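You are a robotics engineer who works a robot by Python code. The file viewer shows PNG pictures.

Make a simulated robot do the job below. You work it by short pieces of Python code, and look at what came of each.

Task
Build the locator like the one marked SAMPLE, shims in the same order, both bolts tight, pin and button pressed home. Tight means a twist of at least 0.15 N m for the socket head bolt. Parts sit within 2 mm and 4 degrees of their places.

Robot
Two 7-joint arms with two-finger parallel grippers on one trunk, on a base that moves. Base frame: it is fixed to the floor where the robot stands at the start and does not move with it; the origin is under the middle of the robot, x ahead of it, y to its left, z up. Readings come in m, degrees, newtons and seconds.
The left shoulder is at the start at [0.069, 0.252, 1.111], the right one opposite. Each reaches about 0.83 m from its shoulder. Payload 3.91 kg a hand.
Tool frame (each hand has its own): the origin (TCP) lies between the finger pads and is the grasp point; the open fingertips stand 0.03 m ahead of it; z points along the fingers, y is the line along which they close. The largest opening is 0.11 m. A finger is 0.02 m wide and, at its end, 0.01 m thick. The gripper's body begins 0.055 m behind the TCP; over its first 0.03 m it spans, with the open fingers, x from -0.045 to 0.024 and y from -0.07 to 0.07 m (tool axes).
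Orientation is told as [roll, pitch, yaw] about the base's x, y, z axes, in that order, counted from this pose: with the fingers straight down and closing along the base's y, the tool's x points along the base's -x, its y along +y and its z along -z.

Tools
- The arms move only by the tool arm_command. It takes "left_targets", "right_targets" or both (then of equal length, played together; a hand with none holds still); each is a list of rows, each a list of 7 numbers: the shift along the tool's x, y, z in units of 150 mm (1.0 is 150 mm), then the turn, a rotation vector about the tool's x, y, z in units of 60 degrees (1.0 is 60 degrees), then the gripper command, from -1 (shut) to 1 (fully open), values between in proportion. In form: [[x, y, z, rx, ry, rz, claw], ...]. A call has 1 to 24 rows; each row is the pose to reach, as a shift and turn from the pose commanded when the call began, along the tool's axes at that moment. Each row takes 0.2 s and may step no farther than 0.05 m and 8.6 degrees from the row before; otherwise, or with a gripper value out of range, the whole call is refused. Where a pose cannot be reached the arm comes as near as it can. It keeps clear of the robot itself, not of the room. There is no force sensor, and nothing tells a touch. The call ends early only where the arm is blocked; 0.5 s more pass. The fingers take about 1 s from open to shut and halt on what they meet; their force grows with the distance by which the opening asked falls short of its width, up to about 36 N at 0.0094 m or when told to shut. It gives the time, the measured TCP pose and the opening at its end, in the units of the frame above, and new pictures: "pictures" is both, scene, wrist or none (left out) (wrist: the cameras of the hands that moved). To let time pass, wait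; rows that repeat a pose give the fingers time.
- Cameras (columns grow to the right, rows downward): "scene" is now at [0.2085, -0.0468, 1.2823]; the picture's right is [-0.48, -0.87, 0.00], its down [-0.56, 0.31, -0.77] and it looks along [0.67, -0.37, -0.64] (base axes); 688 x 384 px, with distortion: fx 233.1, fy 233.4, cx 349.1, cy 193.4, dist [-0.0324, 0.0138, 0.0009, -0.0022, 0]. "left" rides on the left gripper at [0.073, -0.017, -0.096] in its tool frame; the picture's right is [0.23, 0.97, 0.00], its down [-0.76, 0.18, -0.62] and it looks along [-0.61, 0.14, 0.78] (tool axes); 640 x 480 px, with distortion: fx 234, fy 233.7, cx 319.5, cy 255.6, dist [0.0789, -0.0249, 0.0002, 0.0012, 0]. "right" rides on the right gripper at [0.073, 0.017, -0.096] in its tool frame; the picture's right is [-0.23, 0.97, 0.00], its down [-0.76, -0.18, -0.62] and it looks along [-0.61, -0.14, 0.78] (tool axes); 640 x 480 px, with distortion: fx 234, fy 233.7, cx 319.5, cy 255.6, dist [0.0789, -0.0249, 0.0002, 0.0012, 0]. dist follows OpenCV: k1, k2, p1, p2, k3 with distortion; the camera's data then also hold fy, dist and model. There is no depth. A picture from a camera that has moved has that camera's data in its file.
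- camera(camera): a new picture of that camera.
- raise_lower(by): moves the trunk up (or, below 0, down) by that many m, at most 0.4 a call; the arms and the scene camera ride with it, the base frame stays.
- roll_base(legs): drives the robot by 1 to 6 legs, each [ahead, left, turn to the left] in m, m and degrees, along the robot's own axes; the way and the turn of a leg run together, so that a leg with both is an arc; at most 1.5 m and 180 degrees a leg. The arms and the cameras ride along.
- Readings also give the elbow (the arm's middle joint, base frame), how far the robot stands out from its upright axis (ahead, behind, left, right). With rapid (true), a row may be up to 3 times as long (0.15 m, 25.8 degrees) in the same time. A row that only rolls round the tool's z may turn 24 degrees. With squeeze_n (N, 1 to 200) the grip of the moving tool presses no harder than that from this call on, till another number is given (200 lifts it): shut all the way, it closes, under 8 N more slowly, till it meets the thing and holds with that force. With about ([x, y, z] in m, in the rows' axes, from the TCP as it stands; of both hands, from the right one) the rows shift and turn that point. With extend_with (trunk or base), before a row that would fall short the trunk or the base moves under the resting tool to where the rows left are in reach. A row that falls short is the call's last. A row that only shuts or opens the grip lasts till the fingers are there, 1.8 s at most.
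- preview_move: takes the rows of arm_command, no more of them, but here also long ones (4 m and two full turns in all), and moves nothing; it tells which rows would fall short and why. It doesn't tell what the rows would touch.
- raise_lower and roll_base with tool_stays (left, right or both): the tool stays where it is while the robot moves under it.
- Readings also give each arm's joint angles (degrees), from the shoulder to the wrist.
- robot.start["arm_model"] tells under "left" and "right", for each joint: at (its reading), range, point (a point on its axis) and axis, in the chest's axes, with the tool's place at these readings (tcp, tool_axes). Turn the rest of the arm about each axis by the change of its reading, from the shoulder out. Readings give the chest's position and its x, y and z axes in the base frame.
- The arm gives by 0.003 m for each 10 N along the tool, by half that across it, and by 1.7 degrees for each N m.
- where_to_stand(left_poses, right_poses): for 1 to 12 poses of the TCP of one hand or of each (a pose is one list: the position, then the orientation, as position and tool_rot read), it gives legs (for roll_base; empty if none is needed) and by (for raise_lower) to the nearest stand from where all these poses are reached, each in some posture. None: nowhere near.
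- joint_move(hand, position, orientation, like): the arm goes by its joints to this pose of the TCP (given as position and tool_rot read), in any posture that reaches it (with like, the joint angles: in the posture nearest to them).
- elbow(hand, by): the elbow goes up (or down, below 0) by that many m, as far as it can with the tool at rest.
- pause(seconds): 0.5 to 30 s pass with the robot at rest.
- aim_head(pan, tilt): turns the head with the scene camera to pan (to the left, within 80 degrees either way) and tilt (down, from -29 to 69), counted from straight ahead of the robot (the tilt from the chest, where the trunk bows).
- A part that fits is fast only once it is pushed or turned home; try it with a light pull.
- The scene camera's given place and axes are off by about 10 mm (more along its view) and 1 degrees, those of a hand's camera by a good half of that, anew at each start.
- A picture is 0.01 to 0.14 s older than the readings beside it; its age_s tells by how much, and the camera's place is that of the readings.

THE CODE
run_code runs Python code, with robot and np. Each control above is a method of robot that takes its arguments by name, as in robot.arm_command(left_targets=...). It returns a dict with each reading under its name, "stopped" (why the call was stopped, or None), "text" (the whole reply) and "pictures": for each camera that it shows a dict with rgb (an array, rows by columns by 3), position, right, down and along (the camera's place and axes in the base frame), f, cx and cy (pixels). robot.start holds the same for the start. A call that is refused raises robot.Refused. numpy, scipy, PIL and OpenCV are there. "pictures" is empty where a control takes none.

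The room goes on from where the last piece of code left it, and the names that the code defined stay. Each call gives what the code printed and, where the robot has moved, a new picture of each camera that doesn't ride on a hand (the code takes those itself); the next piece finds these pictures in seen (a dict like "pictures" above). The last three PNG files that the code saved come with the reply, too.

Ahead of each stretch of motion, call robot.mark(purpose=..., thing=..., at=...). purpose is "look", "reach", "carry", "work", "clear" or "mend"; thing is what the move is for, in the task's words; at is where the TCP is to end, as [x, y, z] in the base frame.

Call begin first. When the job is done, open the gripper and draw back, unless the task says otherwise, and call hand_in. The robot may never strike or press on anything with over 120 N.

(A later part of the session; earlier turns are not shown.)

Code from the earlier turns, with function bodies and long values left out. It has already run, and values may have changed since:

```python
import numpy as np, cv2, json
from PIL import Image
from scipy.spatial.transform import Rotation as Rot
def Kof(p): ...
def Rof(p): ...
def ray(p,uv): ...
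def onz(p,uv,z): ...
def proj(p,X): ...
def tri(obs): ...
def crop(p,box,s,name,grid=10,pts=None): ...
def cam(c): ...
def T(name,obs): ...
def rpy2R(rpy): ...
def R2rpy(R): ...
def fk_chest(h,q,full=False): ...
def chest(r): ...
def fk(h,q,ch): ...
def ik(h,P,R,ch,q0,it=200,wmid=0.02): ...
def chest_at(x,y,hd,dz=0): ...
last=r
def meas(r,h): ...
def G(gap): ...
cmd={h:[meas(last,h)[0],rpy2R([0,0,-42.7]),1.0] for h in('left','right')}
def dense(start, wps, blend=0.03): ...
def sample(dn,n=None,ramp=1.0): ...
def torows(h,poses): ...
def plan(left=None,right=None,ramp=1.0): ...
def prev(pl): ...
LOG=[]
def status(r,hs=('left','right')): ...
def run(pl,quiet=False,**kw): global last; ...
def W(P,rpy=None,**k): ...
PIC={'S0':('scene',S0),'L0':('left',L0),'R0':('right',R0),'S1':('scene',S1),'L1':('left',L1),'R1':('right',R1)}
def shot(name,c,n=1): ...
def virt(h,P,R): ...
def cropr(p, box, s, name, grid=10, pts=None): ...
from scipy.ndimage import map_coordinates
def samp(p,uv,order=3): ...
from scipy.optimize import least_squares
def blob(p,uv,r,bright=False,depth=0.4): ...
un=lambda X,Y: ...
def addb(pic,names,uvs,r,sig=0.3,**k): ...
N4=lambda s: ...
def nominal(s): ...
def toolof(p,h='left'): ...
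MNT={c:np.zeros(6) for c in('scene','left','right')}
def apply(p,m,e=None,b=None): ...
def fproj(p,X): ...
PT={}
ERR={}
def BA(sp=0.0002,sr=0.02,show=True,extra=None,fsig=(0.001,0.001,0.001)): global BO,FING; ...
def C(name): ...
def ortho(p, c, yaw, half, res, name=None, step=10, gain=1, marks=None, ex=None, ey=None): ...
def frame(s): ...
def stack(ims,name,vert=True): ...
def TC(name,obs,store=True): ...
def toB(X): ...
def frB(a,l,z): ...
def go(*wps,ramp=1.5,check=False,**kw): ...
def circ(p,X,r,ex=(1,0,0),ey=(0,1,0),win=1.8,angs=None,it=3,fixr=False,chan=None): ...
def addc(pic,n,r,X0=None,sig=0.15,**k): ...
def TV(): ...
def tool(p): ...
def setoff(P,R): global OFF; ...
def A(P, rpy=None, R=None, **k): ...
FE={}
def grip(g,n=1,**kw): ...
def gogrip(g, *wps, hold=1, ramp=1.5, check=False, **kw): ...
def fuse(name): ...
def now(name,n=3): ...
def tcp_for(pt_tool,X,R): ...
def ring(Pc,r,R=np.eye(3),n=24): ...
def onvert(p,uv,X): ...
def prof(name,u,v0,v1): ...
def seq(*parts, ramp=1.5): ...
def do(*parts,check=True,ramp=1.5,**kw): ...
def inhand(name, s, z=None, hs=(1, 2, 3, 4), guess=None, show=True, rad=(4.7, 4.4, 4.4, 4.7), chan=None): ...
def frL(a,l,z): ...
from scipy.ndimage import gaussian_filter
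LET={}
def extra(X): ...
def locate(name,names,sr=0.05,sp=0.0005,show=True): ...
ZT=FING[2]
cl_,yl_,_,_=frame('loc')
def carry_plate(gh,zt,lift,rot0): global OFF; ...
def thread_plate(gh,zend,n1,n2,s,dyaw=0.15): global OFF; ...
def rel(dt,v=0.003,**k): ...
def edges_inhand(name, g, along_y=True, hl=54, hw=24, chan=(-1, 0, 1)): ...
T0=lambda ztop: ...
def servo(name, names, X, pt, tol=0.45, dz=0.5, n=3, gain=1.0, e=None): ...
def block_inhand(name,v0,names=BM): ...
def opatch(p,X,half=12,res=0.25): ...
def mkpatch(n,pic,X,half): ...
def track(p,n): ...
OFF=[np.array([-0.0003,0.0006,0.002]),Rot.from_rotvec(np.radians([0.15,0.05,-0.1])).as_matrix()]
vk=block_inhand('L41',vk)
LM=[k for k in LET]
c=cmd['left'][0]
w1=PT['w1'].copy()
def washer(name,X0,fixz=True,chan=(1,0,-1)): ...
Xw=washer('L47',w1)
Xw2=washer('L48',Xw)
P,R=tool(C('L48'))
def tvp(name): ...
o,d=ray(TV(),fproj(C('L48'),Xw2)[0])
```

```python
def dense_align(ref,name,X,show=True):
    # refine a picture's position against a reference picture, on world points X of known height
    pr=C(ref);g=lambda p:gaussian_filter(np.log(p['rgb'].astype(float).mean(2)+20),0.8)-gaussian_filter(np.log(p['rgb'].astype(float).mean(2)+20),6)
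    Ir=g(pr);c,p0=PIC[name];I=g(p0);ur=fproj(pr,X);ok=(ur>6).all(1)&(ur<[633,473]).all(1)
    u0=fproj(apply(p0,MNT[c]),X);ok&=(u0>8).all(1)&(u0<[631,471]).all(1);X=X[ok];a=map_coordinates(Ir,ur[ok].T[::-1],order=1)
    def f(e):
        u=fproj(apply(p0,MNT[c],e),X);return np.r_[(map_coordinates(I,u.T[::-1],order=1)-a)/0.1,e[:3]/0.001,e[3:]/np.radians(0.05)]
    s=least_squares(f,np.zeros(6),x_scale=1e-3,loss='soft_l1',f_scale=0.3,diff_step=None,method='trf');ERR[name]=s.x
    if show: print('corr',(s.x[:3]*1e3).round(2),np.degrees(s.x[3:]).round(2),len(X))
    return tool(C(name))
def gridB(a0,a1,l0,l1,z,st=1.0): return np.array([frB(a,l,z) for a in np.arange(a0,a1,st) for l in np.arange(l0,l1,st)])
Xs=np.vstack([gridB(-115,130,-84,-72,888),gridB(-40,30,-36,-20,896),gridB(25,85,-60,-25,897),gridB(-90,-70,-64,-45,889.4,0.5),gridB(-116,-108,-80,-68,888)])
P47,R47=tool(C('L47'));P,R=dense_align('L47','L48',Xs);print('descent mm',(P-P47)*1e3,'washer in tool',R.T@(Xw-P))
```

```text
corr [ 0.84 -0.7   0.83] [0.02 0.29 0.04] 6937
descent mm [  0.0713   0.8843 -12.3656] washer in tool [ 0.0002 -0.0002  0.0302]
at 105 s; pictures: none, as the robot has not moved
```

```python
for cm,r in LOG[-32:]:
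    if 'left' in cm: print(r['time'],'cmd z',round(cm['left'][0][2],4),'tcp z',r['left_position'][2],'d',round((r['left_position'][2]-cm['left'][0][2])*1e3,1),'fk',round((fk('left',r['left_joint angles'],chest(r))[0][2]-cm['left'][0][2])*1e3,1),'chest',r['chest position'],r['chest axes'][0][2],r['trunk travel left (down, up)'])
print(PT['w1'],PT['w2'])
```

```text
49.5 cmd z 1.004 tcp z 1.0048 d 0.8 fk -1.1 chest [0.1059, -0.1842, 1.1167] -0.4871 [-0.375, 0.139]
50.9 cmd z 0.992 tcp z 0.9923 d 0.3 fk -1.0 chest [0.1059, -0.1844, 1.1167] -0.4871 [-0.375, 0.139]
52.1 cmd z 0.965 tcp z 0.9673 d 2.3 fk 0.8 chest [0.1055, -0.1841, 1.1168] -0.4866 [-0.375, 0.139]
52.8 cmd z 0.9665 tcp z 0.9657 d -0.8 fk -2.1 chest [0.1059, -0.1844, 1.1167] -0.4871 [-0.375, 0.139]
56.8 cmd z 0.9423 tcp z 0.9409 d -1.4 fk -1.6 chest [0.1032, -0.1834, 1.1226] -0.4816 [-0.375, 0.139]
59.0 cmd z 0.9257 tcp z 0.9259 d 0.2 fk -0.4 chest [0.1032, -0.1834, 1.1226] -0.4816 [-0.375, 0.139]
62.9 cmd z 1.0037 tcp z 1.0014 d -2.3 fk -0.6 chest [0.1059, -0.1837, 1.119] -0.4868 [-0.375, 0.139]
64.1 cmd z 0.994 tcp z 0.9934 d -0.6 fk 0.9 chest [0.106, -0.1836, 1.119] -0.4868 [-0.375, 0.139]
65.5 cmd z 0.9703 tcp z 0.9731 d 2.8 fk 3.9 chest [0.1057, -0.1833, 1.1191] -0.4864 [-0.375, 0.139]
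66.4 cmd z 0.9728 tcp z 0.9731 d 0.3 fk 0.9 chest [0.1059, -0.1836, 1.119] -0.4868 [-0.375, 0.139]
70.7 cmd z 0.9387 tcp z 0.9381 d -0.6 fk 0.3 chest [0.1044, -0.1847, 1.1181] -0.4874 [-0.375, 0.139]
71.8 cmd z 0.9302 tcp z 0.9286 d -1.6 fk -1.2 chest [0.1044, -0.1848, 1.1181] -0.4875 [-0.375, 0.139]
72.5 cmd z 0.9291 tcp z 0.9277 d -1.4 fk -0.4 chest [0.1044, -0.1847, 1.1181] -0.4874 [-0.375, 0.139]
73.5 cmd z 0.9238 tcp z 0.9231 d -0.7 fk -1.0 chest [0.1044, -0.1848, 1.1181] -0.4874 [-0.375, 0.139]
74.4 cmd z 0.9238 tcp z 0.9231 d -0.7 fk -0.3 chest [0.1044, -0.1848, 1.1181] -0.4875 [-0.375, 0.139]
77.7 cmd z 1.0045 tcp z 1.0037 d -0.8 fk 0.1 chest [0.1046, -0.1849, 1.123] -0.4817 [-0.375, 0.139]
79.0 cmd z 1.001 tcp z 1.0009 d -0.1 fk -0.2 chest [0.1047, -0.1848, 1.123] -0.4816 [-0.375, 0.139]
79.7 cmd z 1.0004 tcp z 0.9995 d -0.9 fk 0.6 chest [0.1046, -0.1849, 1.123] -0.4816 [-0.375, 0.139]
80.3 cmd z 0.9998 tcp z 0.9989 d -0.9 fk 0.3 chest [0.1047, -0.1848, 1.123] -0.4816 [-0.375, 0.139]
81.6 cmd z 0.9908 tcp z 0.9898 d -1.0 fk -0.4 chest [0.1046, -0.1849, 1.123] -0.4816 [-0.375, 0.139]
82.7 cmd z 0.9728 tcp z 0.9739 d 1.1 fk 1.9 chest [0.104, -0.1836, 1.1235] -0.481 [-0.375, 0.139]
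83.6 cmd z 0.9743 tcp z 0.9727 d -1.6 fk 0.5 chest [0.1047, -0.1832, 1.1234] -0.4815 [-0.375, 0.139]
87.5 cmd z 0.9508 tcp z 0.949 d -1.8 fk 0.8 chest [0.1042, -0.184, 1.1231] -0.4823 [-0.375, 0.139]
89.7 cmd z 0.9247 tcp z 0.9241 d -0.6 fk 0.8 chest [0.1042, -0.1841, 1.1231] -0.4823 [-0.375, 0.139]
94.6 cmd z 1.015 tcp z 1.015 d -0.0 fk -0.9 chest [0.1051, -0.1851, 1.1199] -0.4856 [-0.375, 0.139]
95.7 cmd z 1.009 tcp z 1.0078 d -1.2 fk -0.4 chest [0.1051, -0.1851, 1.1199] -0.4856 [-0.375, 0.139]
96.2 cmd z 1.0072 tcp z 1.0062 d -1.0 fk 0.6 chest [0.1052, -0.1851, 1.1199] -0.4857 [-0.375, 0.139]
97.4 cmd z 1.0012 tcp z 1.0023 d 1.1 fk 0.9 chest [0.1051, -0.1851, 1.1199] -0.4856 [-0.375, 0.139]
98.8 cmd z 0.9785 tcp z 0.9819 d 3.4 fk 4.0 chest [0.1047, -0.1847, 1.1201] -0.485 [-0.375, 0.139]
100.2 cmd z 0.982 tcp z 0.9818 d -0.2 fk 0.9 chest [0.1046, -0.1847, 1.12] -0.4851 [-0.375, 0.139]
103.7 cmd z 0.9326 tcp z 0.9327 d 0.1 fk 0.3 chest [0.1062, -0.1835, 1.1219] -0.4839 [-0.375, 0.139]
104.9 cmd z 0.9163 tcp z 0.92 d 3.7 fk 3.5 chest [0.1059, -0.1833, 1.1219] -0.4836 [-0.375, 0.139]
[ 0.5248 -0.178   0.8894] [ 0.6685 -0.0993  0.8894]
at 105 s; pictures: none, as the robot has not moved
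```

```python
do([rel([0,0,-2.4],v=0.004)],('g',-1),ramp=0.5,check=False,squeeze_n=14)
now('L49',4);P,R=dense_align('L47','L49',Xs[:-1]);print(P, last['chest axes'][0])
cropr(PIC['L49'][1],(280,180,380,270),10,'a.png')
```

```text
left t=106.4 P=[ 0.5233 -0.1763  0.9194] rot=[0.1, 0.0, 66.3] gap=0.0144 dP(mm)=[-1.5  1.2  0.7] dR=[0.04 0.09 0.3 ] q=[128.3, 70.9, -100.8, 137.6, -89.4, 86.4, -4.8]
L49 tcp-cam mm [-1.23  1.51 -1.65] [-0.02  0.02 -0.  ]
corr [ 0.95 -1.19  1.18] [0.07 0.42 0.13] 6891
[ 0.5238 -0.1782  0.9198] [0.6444, -0.5922, -0.4838]
at 106 s; pictures: scene, a.png
```

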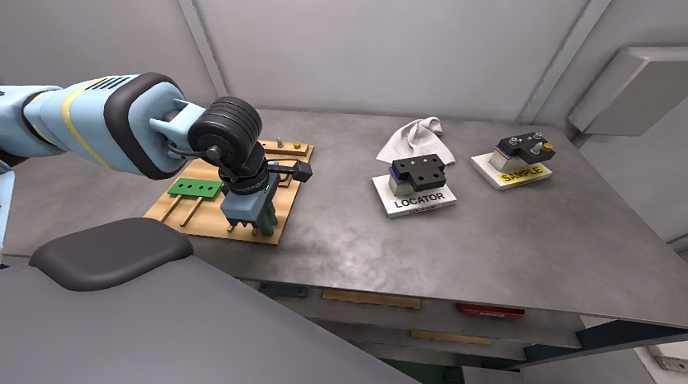

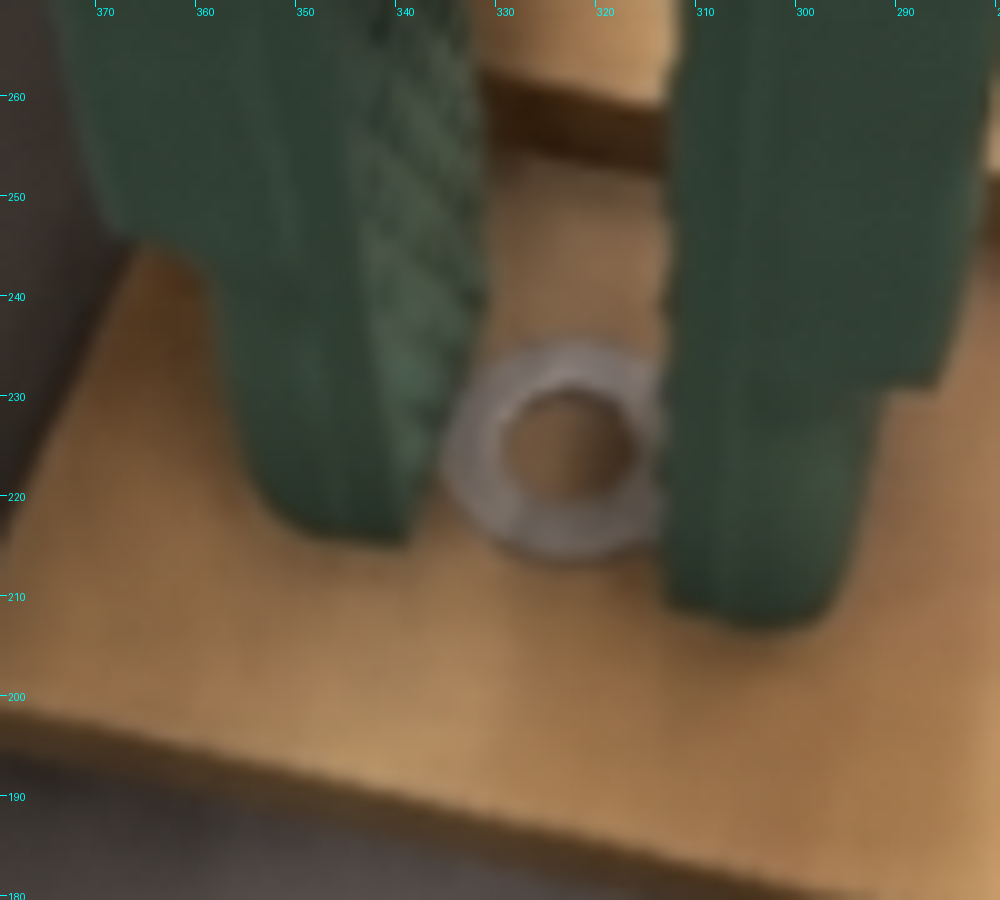

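```python
ZB=0.9666
for n,(a,l) in {'B1':(0,36),'B4':(0,-36),'T1':(-43,16),'T2':(-43,-16)}.items(): PT[n]=frL(a,l,ZB);FE[n]=(4.5 if n[0]=='B' else 5.3,(1,1,1),None)
b4=PT['B4']
robot.mark(purpose='carry',thing='first washer onto the block',at=[b4[0],b4[1],ZB+0.03])
OFF=[np.array([0.0002,-0.0001,0.001]),Rot.from_rotvec(np.radians([0.2,0.1,-0.1])).as_matrix()]
Rg=rpy2R([0,0,yl_+90]);Th=b4+[0,0,0.041];c=cmd['left'][0]
go(W(c+[0,0,0.02],v=0.01,b=0.006),W(c+[0,-0.06,0.10],[0,0,72],v=0.04,b=0.05),A(Th+[0,0.012,0.022],R=Rg,b=0.02),A(Th,R=Rg,v=0.012),check=True)
now('L50',4);P,R=locate('L50',list(LET));print('hole in tool',R.T@(b4-P));setoff(P,R)
cropr(PIC['L50'][1],(220,120,470,310),5,'a.png',pts=fproj(C('L50'),np.vstack([ring(PT[n],FE[n][0]*1e-3) for n in('B1','B4','T1','T2')])))
```

```text
15 rows: every row is in reach
left t=109.7 P=[ 0.5398 -0.5296  1.0085] rot=[0.0, 0.1, 87.5] gap=0.0143 dP(mm)=[ 1.2  0.  -0.1] dR=[-0.3  -0.1   0.16] q=[131.9, 7.3, -96.6, 60.3, -76.5, 92.0, 2.6]
L50 tcp-cam mm [ 0.33 -0.14 -0.05] [-0.07  0.07 -0.05]
L50 ['let6', 'low5', 'low6', 'cFR'] rms px 0.52 corr mm [-0.45 -0.32 -0.4 ] [-0.02  0.01  0.  ] tool [ 0.5393 -0.5298  1.0081] [-0.04  0.07 87.47]
hole in tool [-0.0002  0.0009  0.0415]
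offset cmd-actual mm [-0.62  0.13  0.54] [ 0.27  0.13 -0.12]
at 110 s; pictures: scene, a.png
```

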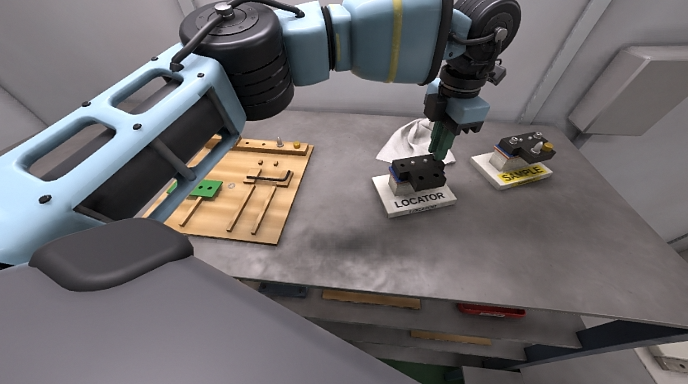

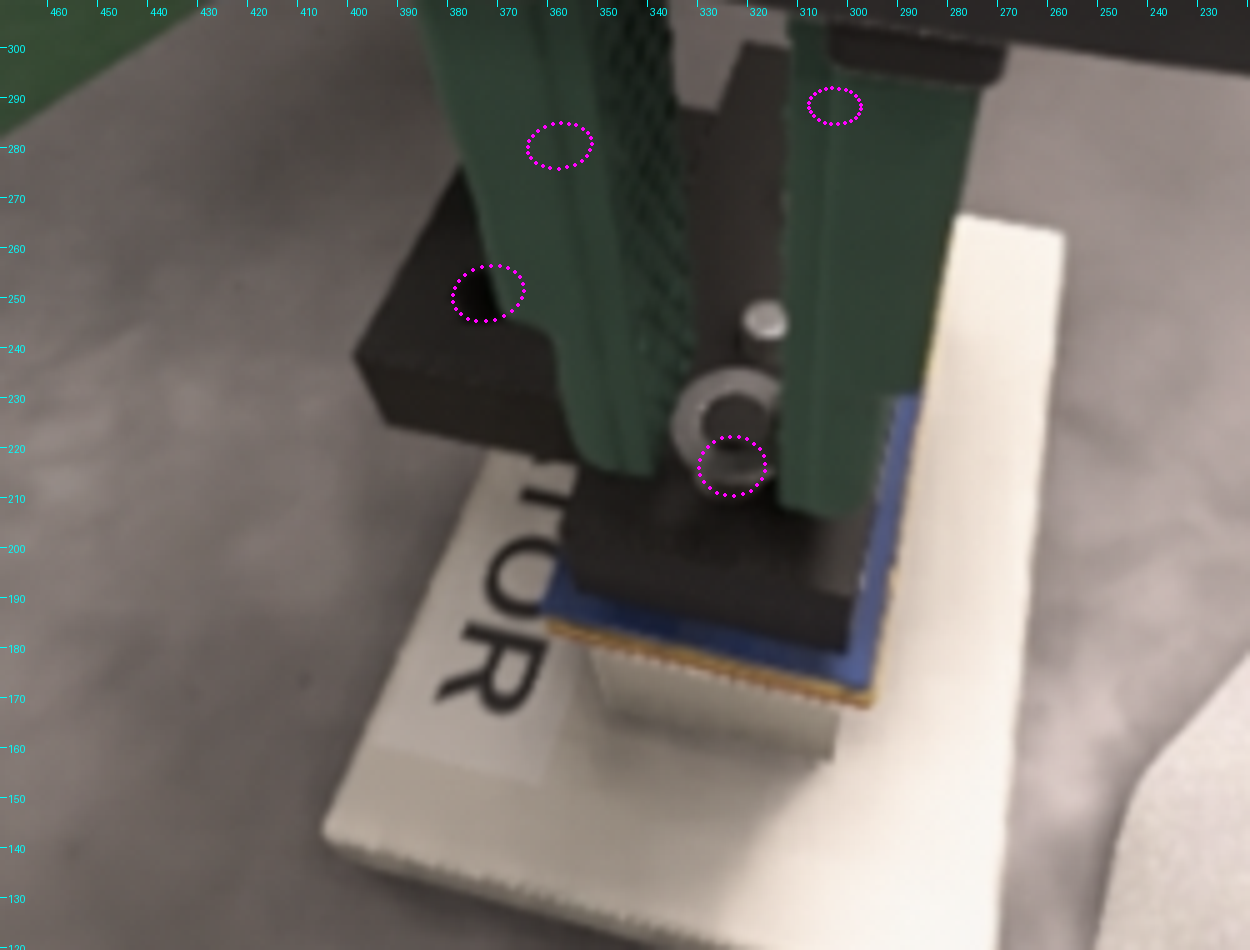

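```python
LS=[k for k in LET if k[0]=='l']
P,R=locate('L50',LS);t=R.T@(b4-P);print('hole in tool',t)
Xw,r_,e=circ(tvp('L50'),[0.0005,0,0.029],4.4,chan=(1,1,1),win=1.5);print('washer in tool',Xw,2*r_,e)
e=(t-Xw)*1e3;print(e)
go(rel([e[0],0.6*e[1],6],v=0.004,b=0.0005),rel([e[0],0.6*e[1],t[2]*1e3-30.6+0.8],v=0.003),ramp=1)
now('L51',6);P,R=locate('L51',LS);t=R.T@(b4-P);print('hole in tool',t,last['chest axes'][0],'lag',(cmd['left'][0]-P-OFF[0])*1e3)
p=dict(PIC['L51'][1]);p['rgb']=np.clip(p['rgb'].astype(float)*2.2,0,255).astype(np.uint8)
cropr(p,(295,200,350,255),18,'a.png',grid=5,pts=fproj(C('L51'),ring(b4,0.0046)))
```

```text
L50 ['let6', 'low5', 'low6'] rms px 0.02 corr mm [-0.32 -0.52 -0.02] [-0.01  0.01  0.01] tool [ 0.5394 -0.53    1.0084] [-0.04  0.07 87.47]
hole in tool [-0.0004  0.001   0.0418]
washer in tool [ 0.0004 -0.      0.029 ] 8.722077675475784 0.3763056424298867
[-0.8482  1.016  12.8373]
left t=110.8 P=[ 0.5394 -0.5293  0.9978] rot=[0.0, 0.0, 87.4] gap=0.0143 dP(mm)=[ 1.3 -0.6  1.2] dR=[-0.2  -0.1   0.06] q=[131.0, 7.8, -97.0, 61.5, -77.1, 91.0, 3.2]
L51 tcp-cam mm [ 0.83 -1.44 -1.18] [-0.04 -0.05  0.06]
L51 ['let6', 'low4', 'low5', 'low6'] rms px 0.04 corr mm [ 0.16  0.   -0.08] [-0.   -0.01 -0.  ] tool [ 0.5389 -0.5289  0.9971] [-0.03  0.04 87.44]
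hole in tool [0.0007 0.0004 0.0305] [0.6437, -0.5916, -0.4854] lag [-0.2046 -0.0103 -1.1065]
at 111 s; pictures: scene, a.png
```

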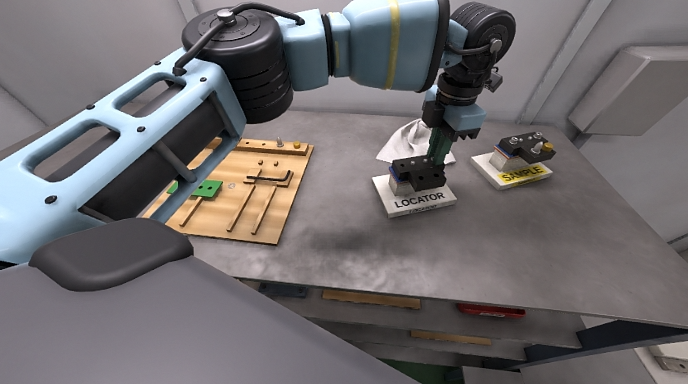

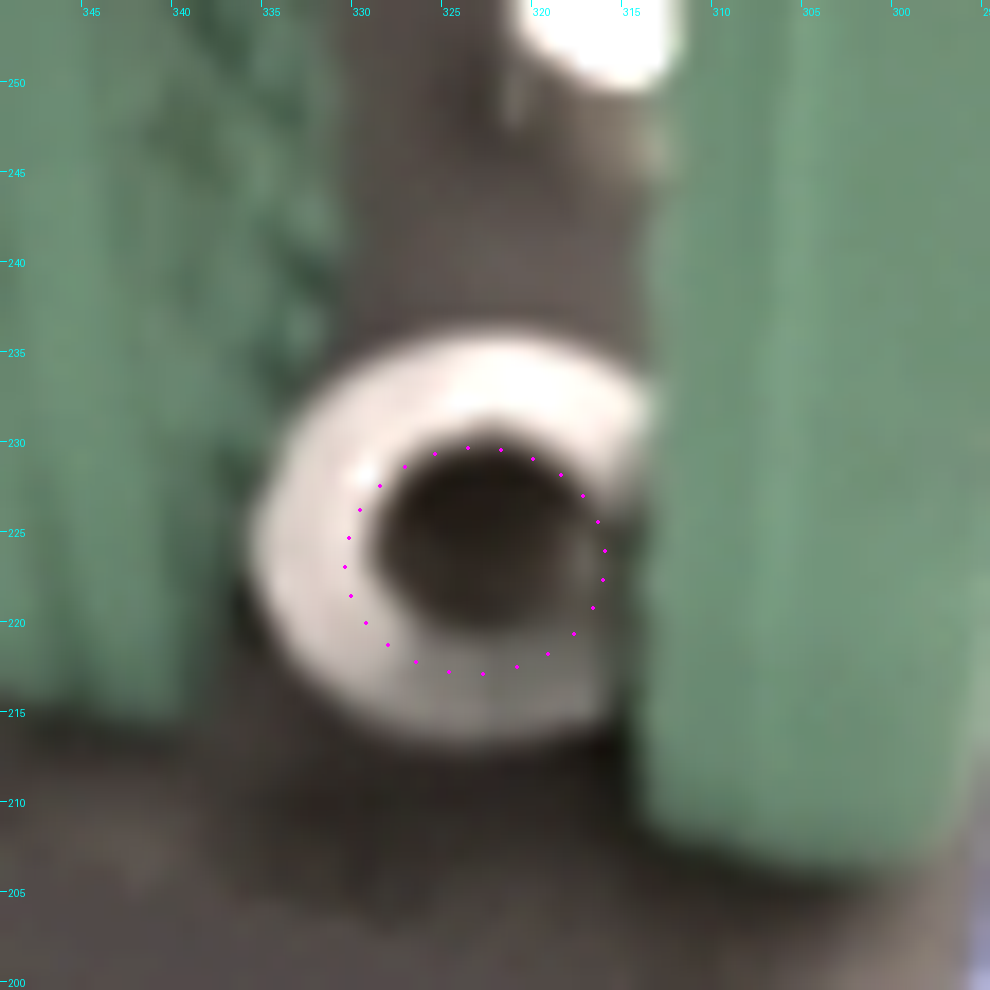

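```python
c=cmd['left'][0];w2=PT['w2'].copy()
robot.mark(purpose='clear',thing='first washer',at=[c[0],c[1],1.03])
do(('g',G(0.022)),[W(c+[0,0,0.012],v=0.006)],ramp=1,check=False)
now('L52',4);P,R=locate('L52',LS)
p=dict(PIC['L52'][1]);p['rgb']=np.clip(p['rgb'].astype(float)*1.8,0,255).astype(np.uint8)
cropr(p,(295,190,355,250),16,'a.png',grid=5,pts=fproj(C('L52'),np.vstack([ring(b4+[0,0,0.0016],0.0044),ring(b4+[0,0,0.0016],0.008)])))
robot.mark(purpose='reach',thing='second washer',at=[w2[0],w2[1],w2[2]+0.029])
c=cmd['left'][0]
go(W(c+[0,0.003,0.03],v=0.025,b=0.015),W([w2[0]-0.008,w2[1]-0.02,0.99],[0,0,67],b=0.035,g=G(0.026)),W([w2[0],w2[1],w2[2]+ZT+0.017],[0,0,66],v=0.018),check=True)
now('L53',4);P,R=locate('L53',N4('grn'));Xw=washer('L53',w2);print('washer in tool',R.T@(Xw-P),Xw-w2);setoff(P,R)
Image.fromarray(PIC['L53'][1]['rgb']).rotate(180).resize((1280,960),Image.BICUBIC).save('b.png')
```

```text
left t=112.3 P=[ 0.5396 -0.5282  1.0079] rot=[0.0, 0.1, 87.4] gap=0.0221 dP(mm)=[ 1.5  0.5 -0.7] dR=[-0.3  -0.1   0.06] q=[131.9, 7.7, -96.5, 61.2, -76.6, 92.0, 3.1]
L52 tcp-cam mm [ 0.23 -0.54 -0.04] [-0.14  0.02 -0.02]
L52 ['let6', 'low5', 'low6'] rms px 0.02 corr mm [-1.16 -0.24  0.07] [-0.01  0.02  0.01] tool [ 0.5381 -0.5283  1.0079] [-0.07  0.1  87.39]
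16 rows: every row is in reach
left t=116.0 P=[ 0.6684 -0.0992  0.9335] rot=[-0.1, 0.2, 66.2] gap=0.0252 dP(mm)=[-0.1  0.1 -2.1] dR=[-0.22 -0.01  0.2 ] q=[129.1, 84.4, -98.5, 116.3, -88.2, 90.8, -39.4]
L53 tcp-cam mm [-0.55 -1.89  1.63] [ 0.03 -0.08 -0.08]
L53 ['grn2', 'grn3'] rms px 0.07 corr mm [-0.45  0.24  0.43] [0.02 0.01 0.01] tool [ 0.667  -0.0988  0.9348] [-0.07  0.24 66.15]
washer d 16.36 fit 0.13 at [ 0.6684 -0.0994  0.8894]
washer in tool [-0.0002 -0.0015  0.0454] [-0.0001 -0.0001  0.    ]
offset cmd-actual mm [ 1.53 -0.55  0.81] [ 0.25 -0.03 -0.15]
at 116 s; pictures: scene, a.png, b.png
```

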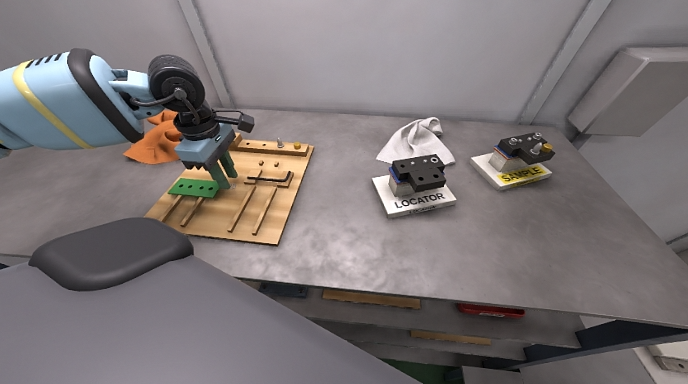

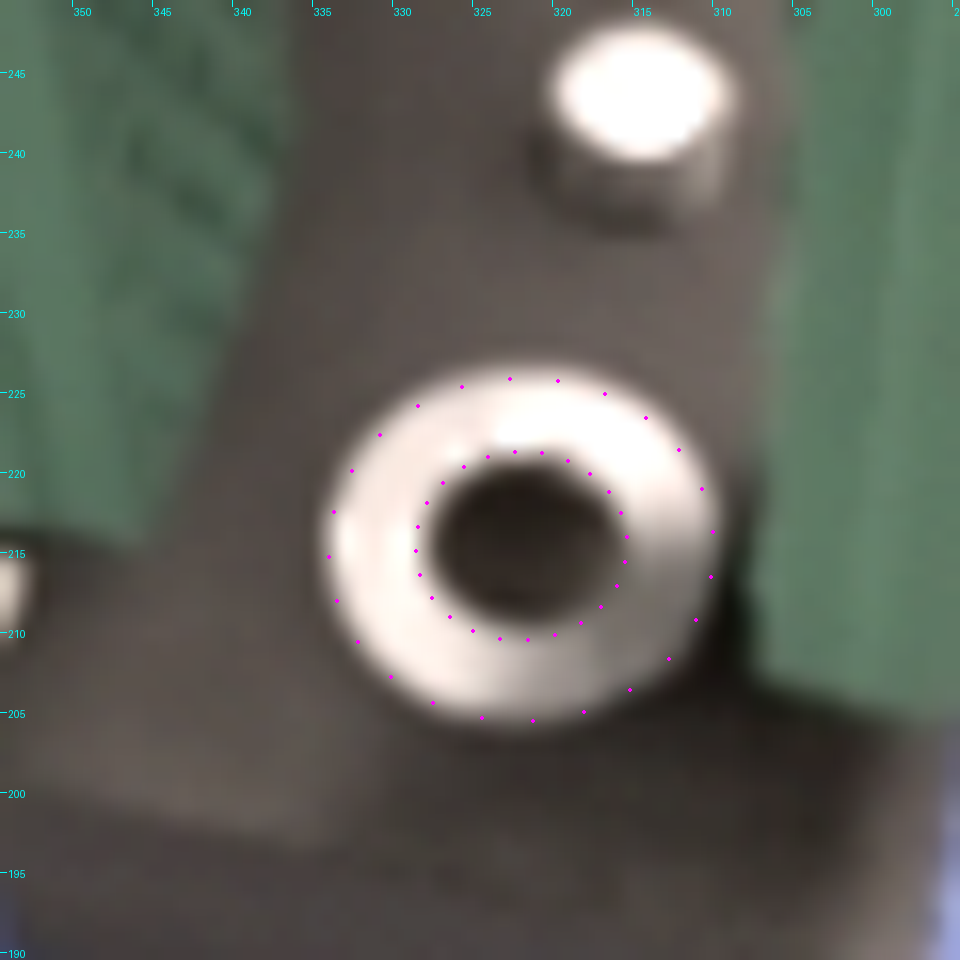

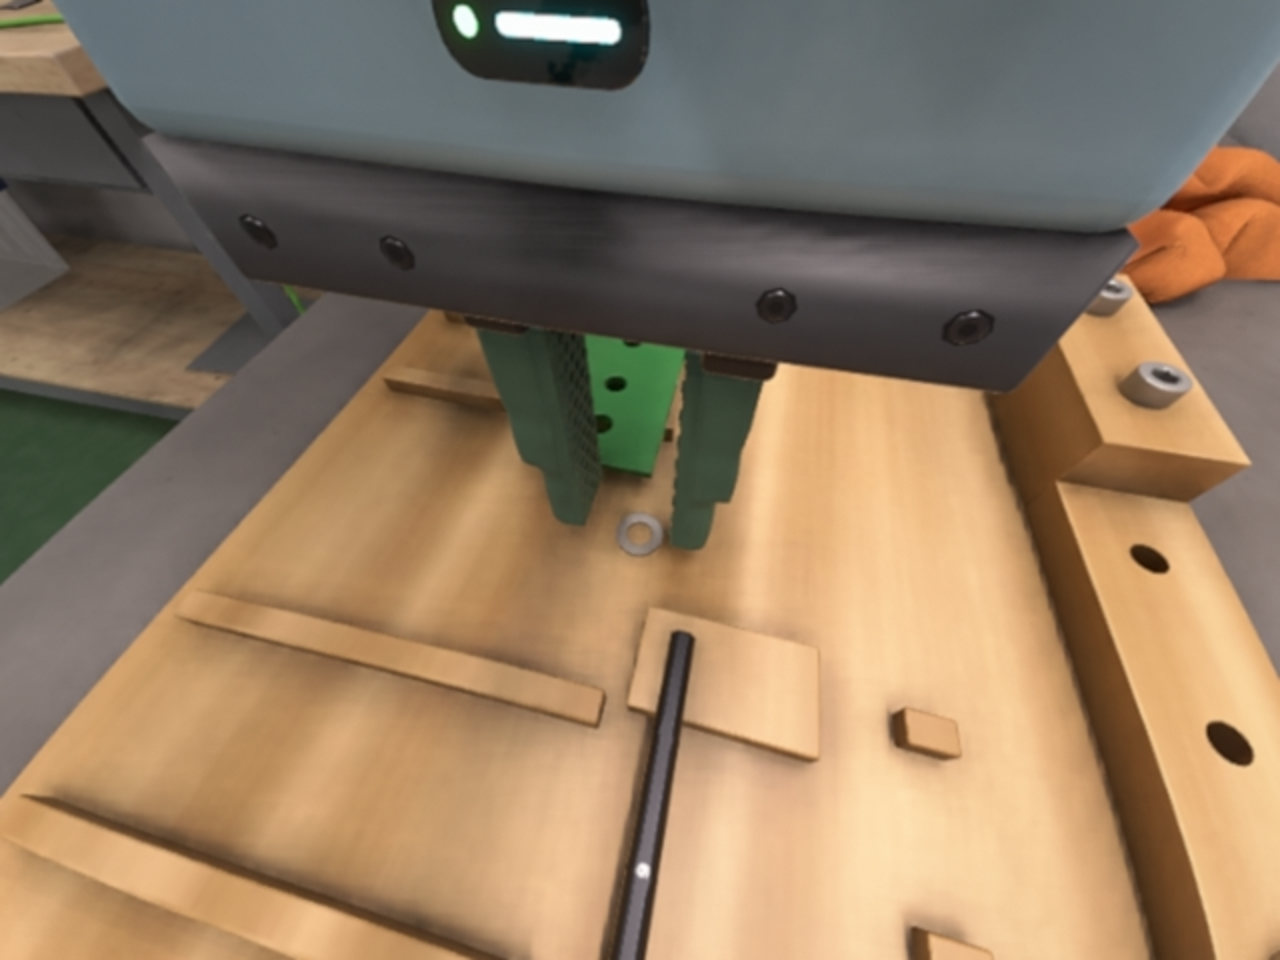

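```python
ch0=last['chest axes'][0][2]
go(rel([-0.2,-1.3,13],v=0.007,b=0.001),rel([-0.2,-1.3,17.5],v=0.003),ramp=1)
now('L54',4);P,R=locate('L54',N4('grn'));Xw2=washer('L54',Xw);lag=(cmd['left'][0]-P-OFF[0])*1e3;print('washer in tool',R.T@(Xw2-P),'lag',lag,ch0,last['chest axes'][0][2])
if lag[2]<-0.8:
    grip(-1,squeeze_n=14)
    now('L55',4);cropr(PIC['L55'][1],(280,180,380,270),10,'a.png')
```

```text
left t=117.2 P=[ 0.6681 -0.0989  0.9192] rot=[-0.2, 0.2, 66.2] gap=0.0253 dP(mm)=[-1.7  0.8  1.1] dR=[-0.26 -0.1   0.2 ] q=[127.1, 84.2, -99.4, 116.0, -89.7, 88.3, -39.5]
L54 tcp-cam mm [-0.98  0.25 -0.39] [ 0.18 -0.1   0.02]
L54 ['grn3'] rms px 0.02 corr mm [ 0.42 -0.16 -0.15] [-0.01 -0.01 -0.01] tool [ 0.6685 -0.0996  0.9189] [-0.09  0.27 66.2 ]
washer d 16.33 fit 0.19 at [ 0.6683 -0.0995  0.8894]
washer in tool [-0.0002  0.0002  0.0295] lag [-0.2293  0.4222 -1.5946] -0.4825 -0.4823
left t=118.4 P=[ 0.6677 -0.0989  0.9191] rot=[0.0, 0.2, 66.2] gap=0.0144 dP(mm)=[-2.1  0.8  1. ] dR=[-0.18  0.08  0.2 ] q=[127.1, 84.2, -99.4, 116.0, -89.7, 88.4, -39.5]
L55 tcp-cam mm [-0.98  0.38 -0.37] [ 0.02 -0.02 -0.  ]
at 118 s; pictures: scene, a.png
```

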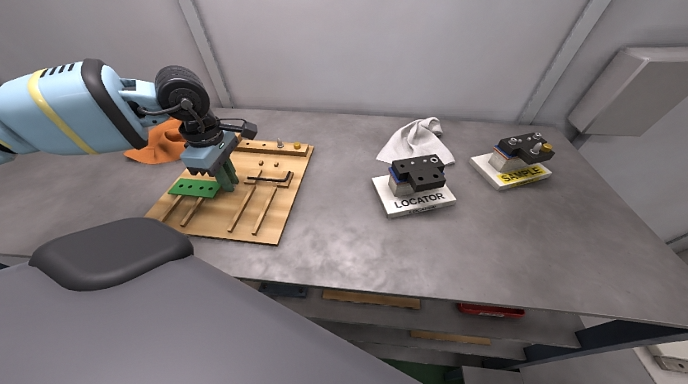

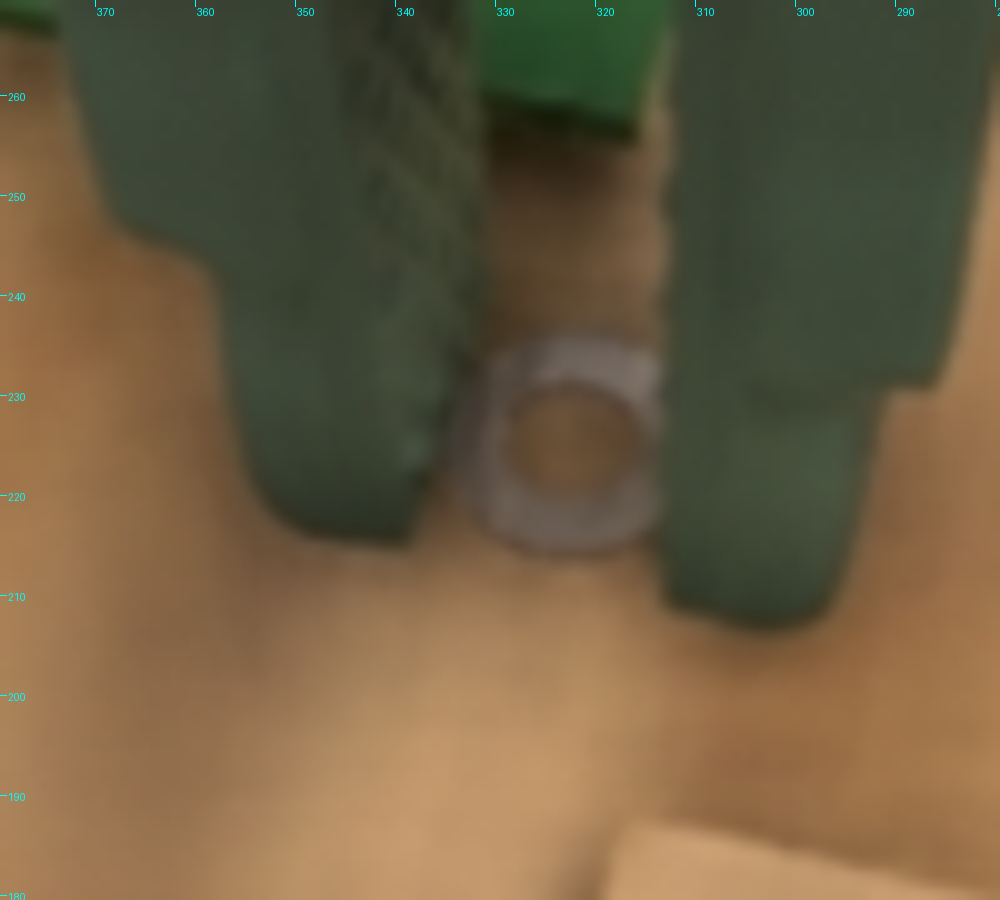

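```python
X,r_,e=circ(C('L52'),b4+[0,0,0.0016],8.1,chan=(-1,-1,-1),win=1.5);print((X-b4)*1e3,2*r_,e);PT['W4']=X;FE['W4']=(8.1,(-1,-1,-1),None)
b1=PT['B1']
robot.mark(purpose='carry',thing='second washer onto the block',at=[b1[0],b1[1],ZB+0.03])
OFF=[np.array([-0.0002,0.0,0.001]),Rot.from_rotvec(np.radians([0.25,0.1,-0.1])).as_matrix()]
Rg=rpy2R([0,0,yl_+90]);Th=b1+[0,0.0002,0.040];c=cmd['left'][0]
go(W(c+[0,0,0.02],v=0.01,b=0.006),W(c+[-0.015,-0.05,0.10],[0,0,72],v=0.04,b=0.05),A(Th+[0.003,0.012,0.022],R=Rg,b=0.02),A(Th,R=Rg,v=0.012),check=True)
now('L56',4);P,R=locate('L56',LS+['W4','T2']);t=R.T@(b1-P);print('hole in tool',t);setoff(P,R)
cropr(PIC['L56'][1],(220,40,470,280),5,'a.png',pts=fproj(C('L56'),np.vstack([ring(PT[n],FE[n][0]*1e-3) for n in('B1','W4','T1','T2')])))
```

```text
[0.0768 0.2417 1.6   ] 16.225886765015886 0.06952843341067101
15 rows: every row is in reach
left t=121.9 P=[ 0.5404 -0.4553  1.007 ] rot=[0.0, -0.3, 87.6] gap=0.0144 dP(mm)=[-1.1  2.1 -0.6] dR=[ 0.05 -0.11  0.25] q=[134.0, 21.6, -97.1, 82.9, -76.0, 90.5, 10.5]
L56 tcp-cam mm [-0.72 -0.25 -0.97] [ 0.04 -0.05 -0.15]
L56 ['low6', 'W4'] rms px 0.05 corr mm [-0.14 -0.07  0.21] [-0.03  0.01  0.01] tool [ 0.5401 -0.4558  1.0067] [ 0.03 -0.24 87.52]
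hole in tool [ 0.0019 -0.0017  0.0401]
offset cmd-actual mm [ 1.4  -1.65  0.91] [ 0.01  0.08 -0.17]
at 122 s; pictures: scene, a.png
```

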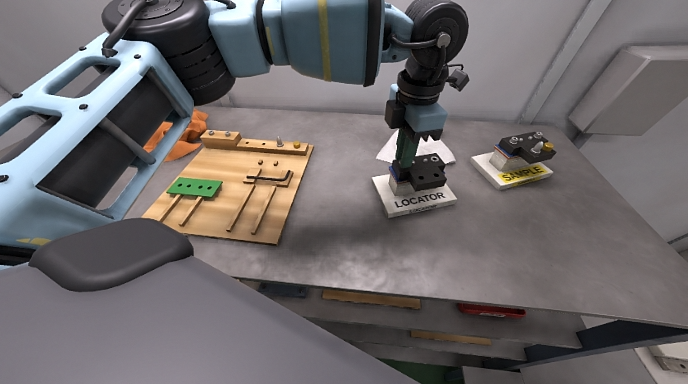

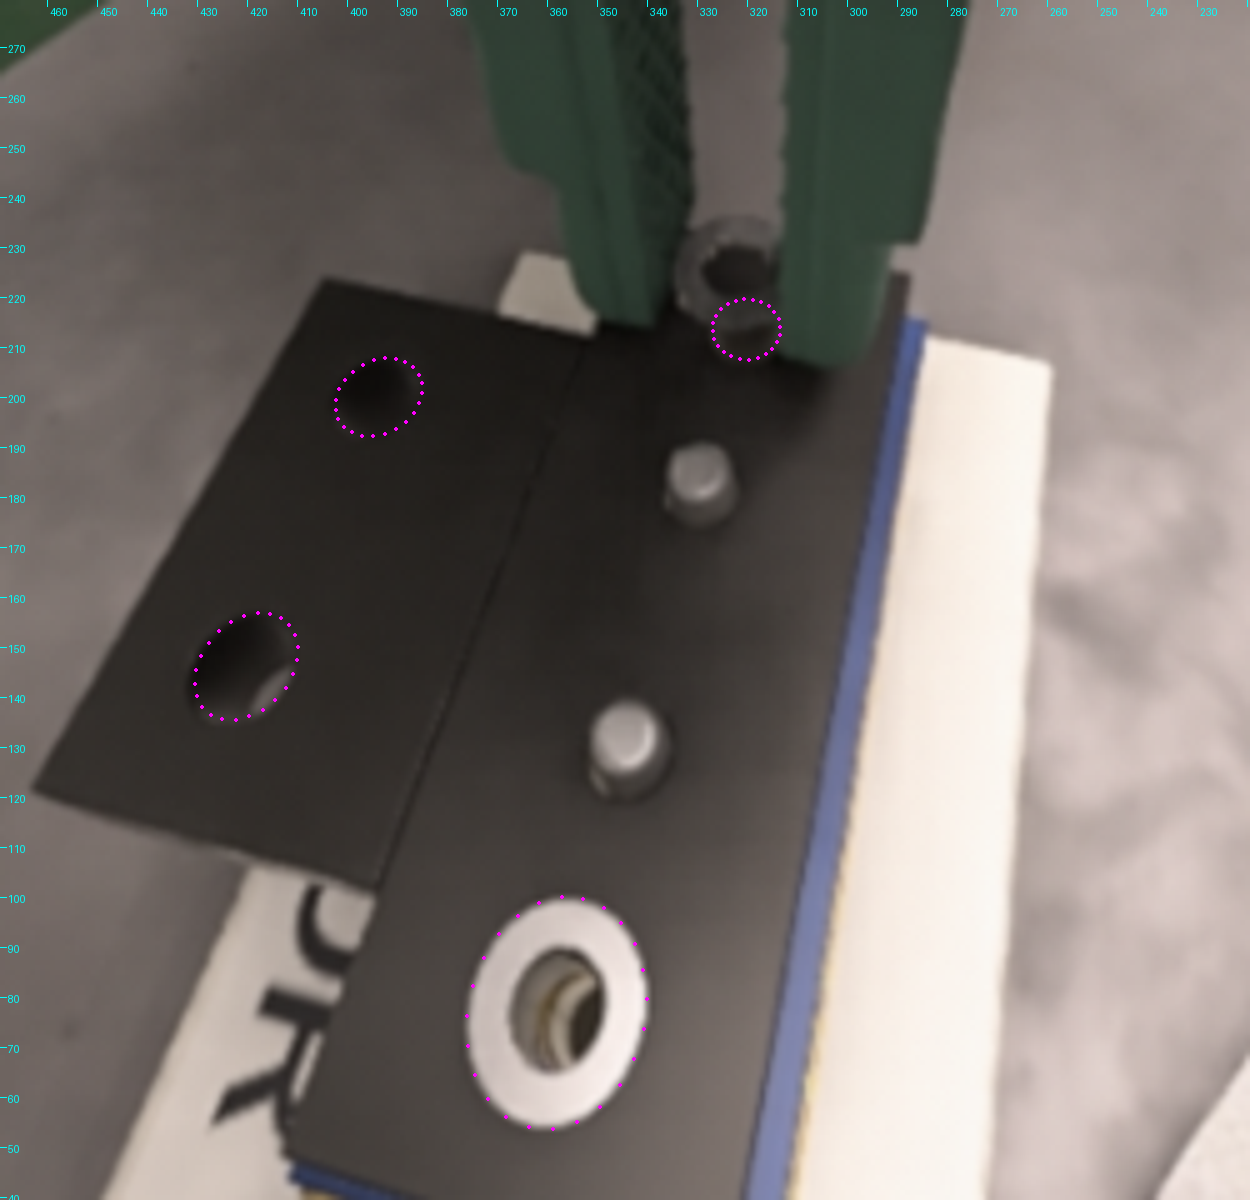

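```python
ptw=np.array([0.0002,0,0.0305])
go(rel([0.9,-0.9,4],v=0.004,b=0.0005),rel([0.9,-0.9,6.8],v=0.003),ramp=1)
e=servo('L57',LS+['W4','T2'],b1,ptw,n=1)
go(rel([0.6*e[0],0.6*e[1],e[2]*0.5],v=0.002,b=0),rel([0.6*e[0],0.6*e[1],e[2]+1.0],v=0.003),ramp=1)
e=servo('L58',LS+['W4','T2'],b1,ptw,n=1)
p=dict(PIC['L58'][1]);p['rgb']=np.clip(p['rgb'].astype(float)*2.5,0,255).astype(np.uint8)
cropr(p,(295,200,350,255),18,'a.png',grid=5,pts=fproj(C('L58'),ring(b1+[0,0,0.0016],0.008)))
```

```text
left t=123.0 P=[ 0.5422 -0.4584  1.0006] rot=[0.0, -0.3, 87.6] gap=0.0144 dP(mm)=[-0.1 -0.1 -0.2] dR=[ 0.05 -0.11  0.25] q=[133.4, 21.3, -97.3, 82.3, -76.4, 90.1, 10.1]
L57 tcp-cam mm [ 0.62  0.13 -1.11] [ 0.09  0.07 -0.25]
off mm [-0.51  0.53  3.2 ] rot [ 0.06 -0.29 87.47]
offset cmd-actual mm [ 0.1  -0.21  0.5 ] [-0.05  0.05 -0.12]
left t=123.7 P=[ 0.541  -0.4574  0.9972] rot=[0.0, -0.3, 87.5] gap=0.0144 dP(mm)=[-1.   0.6  0.6] dR=[ 0.05 -0.11  0.15] q=[133.1, 21.3, -97.4, 82.6, -76.7, 89.8, 10.4]
L58 tcp-cam mm [-0.72 -0.68 -1.06] [ 0.06 -0.05 -0.14]
off mm [-0.34 -0.71 -0.31] rot [ 0.04 -0.22 87.43]
offset cmd-actual mm [ 1.03 -0.15 -0.19] [ 0.02  0.07 -0.09]
at 124 s; pictures: scene, a.png
```

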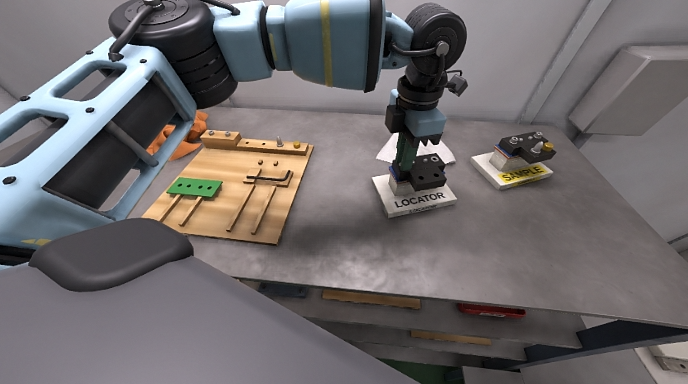

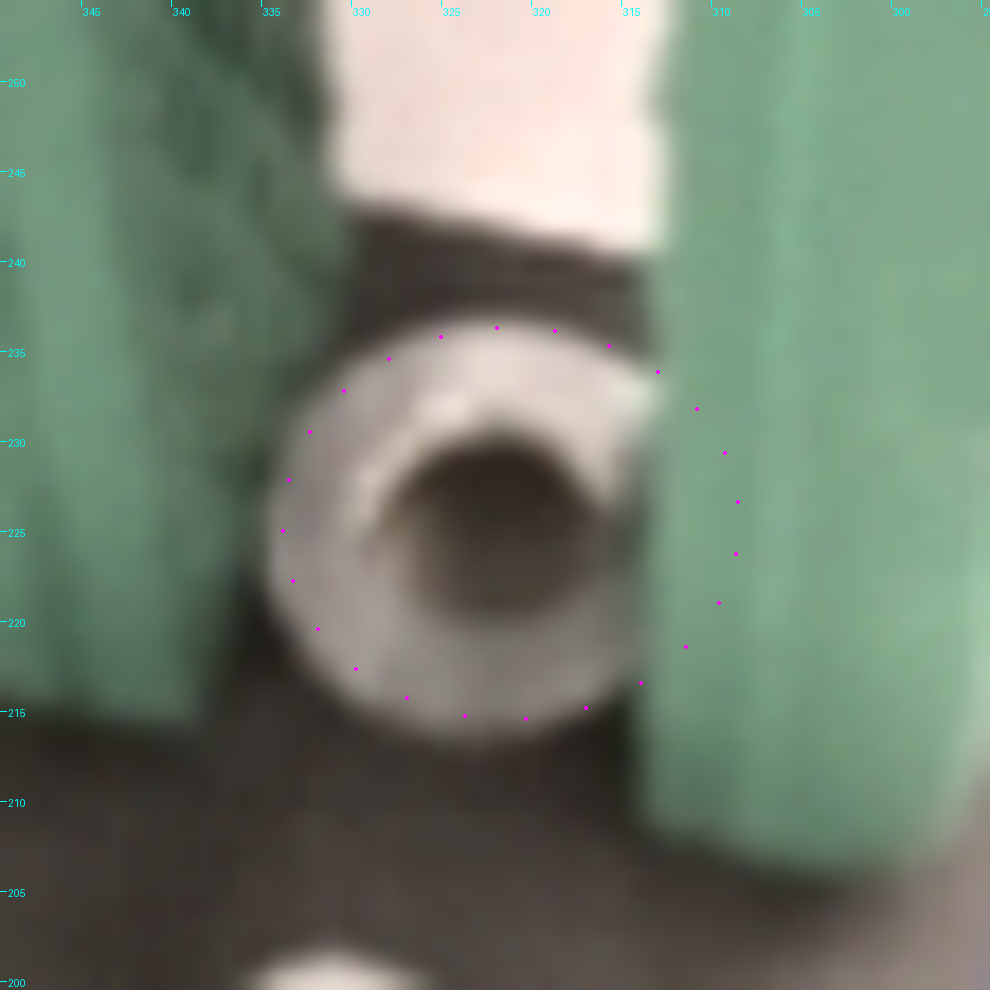

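```python
c=cmd['left'][0];bo=PT['bolt2'].copy();print(bo,PT['bolt1'])
robot.mark(purpose='clear',thing='second washer',at=[c[0],c[1],1.03])
do(('g',G(0.022)),[W(c+[0,0,0.012],v=0.006)],ramp=1,check=False)
now('L59',4);P,R=locate('L59',LS+['W4','T2'])
X,r_,e=circ(C('L59'),b1+[0,0,0.0016],8.1,chan=(-1,-1,-1),win=2);print((X-b1)*1e3,2*r_,e);PT['W1']=X;FE['W1']=(8.1,(-1,-1,-1),None)
p=dict(PIC['L59'][1]);p['rgb']=np.clip(p['rgb'].astype(float)*1.8,0,255).astype(np.uint8)
cropr(p,(295,190,355,250),16,'a.png',grid=5,pts=fproj(C('L59'),ring(b1+[0,0,0.0016],0.008)))
robot.mark(purpose='reach',thing='first bolt',at=[bo[0],bo[1],bo[2]+0.023])
c=cmd['left'][0]
go(W(c+[0.002,0.003,0.03],v=0.025,b=0.015),W([bo[0]-0.015,bo[1]-0.02,1.01],[0,0,67],b=0.035),W([bo[0],bo[1],bo[2]+ZT+0.012],[0,0,66],v=0.018),check=True,squeeze_n=200)
now('L60',4);P,R=tool(C('L60'))
Xb,r_,e=circ(C('L60'),bo,6.3,win=3);print('head',(Xb-bo)*1e3,2*r_,e,'in tool',R.T@(Xb-P));setoff(P,R)
cropr(PIC['L60'][1],(270,160,390,290),8,'b.png',grid=5,pts=fproj(C('L60'),ring(Xb,0.0065)))
```

```text
[ 0.8255 -0.0978  0.9321] [ 0.844  -0.0557  0.9321]
left t=125.4 P=[ 0.5417 -0.4577  1.0082] rot=[0.0, -0.3, 87.6] gap=0.0222 dP(mm)=[-0.3  0.3 -0.4] dR=[ 0.05 -0.11  0.25] q=[134.0, 21.3, -96.8, 82.0, -76.0, 90.9, 10.1]
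L59 tcp-cam mm [-0.3   1.02  0.87] [ 0.03 -0.1  -0.23]
L59 ['low6', 'W4'] rms px 0.05 corr mm [-0.39  0.3   0.08] [-0.01  0.    0.01] tool [ 0.5418 -0.4576  1.0087] [ 0.03 -0.23 87.46]
[-0.4402  0.0873  1.6   ] 16.325580486245876 0.06736071942673878
15 rows: every row is in reach
left t=128.8 P=[ 0.8247 -0.0985  0.9712] rot=[-0.2, -0.1, 66.5] gap=0.0222 dP(mm)=[-0.8 -0.7 -2.1] dR=[ 0.01 -0.22  0.5 ] q=[132.0, 68.8, -99.1, 75.0, -86.4, 93.9, -65.1]
L60 tcp-cam mm [ 0.23 -0.61  1.41] [-0.01 -0.05 -0.1 ]
head [-2.1511 -0.5517  0.    ] 9.371194418265137 0.5264065166108477 in tool [0.0005 0.0012 0.0398]
offset cmd-actual mm [1.01 0.51 1.4 ] [ 0.02  0.22 -0.43]
at 129 s; pictures: scene, a.png, b.png
```

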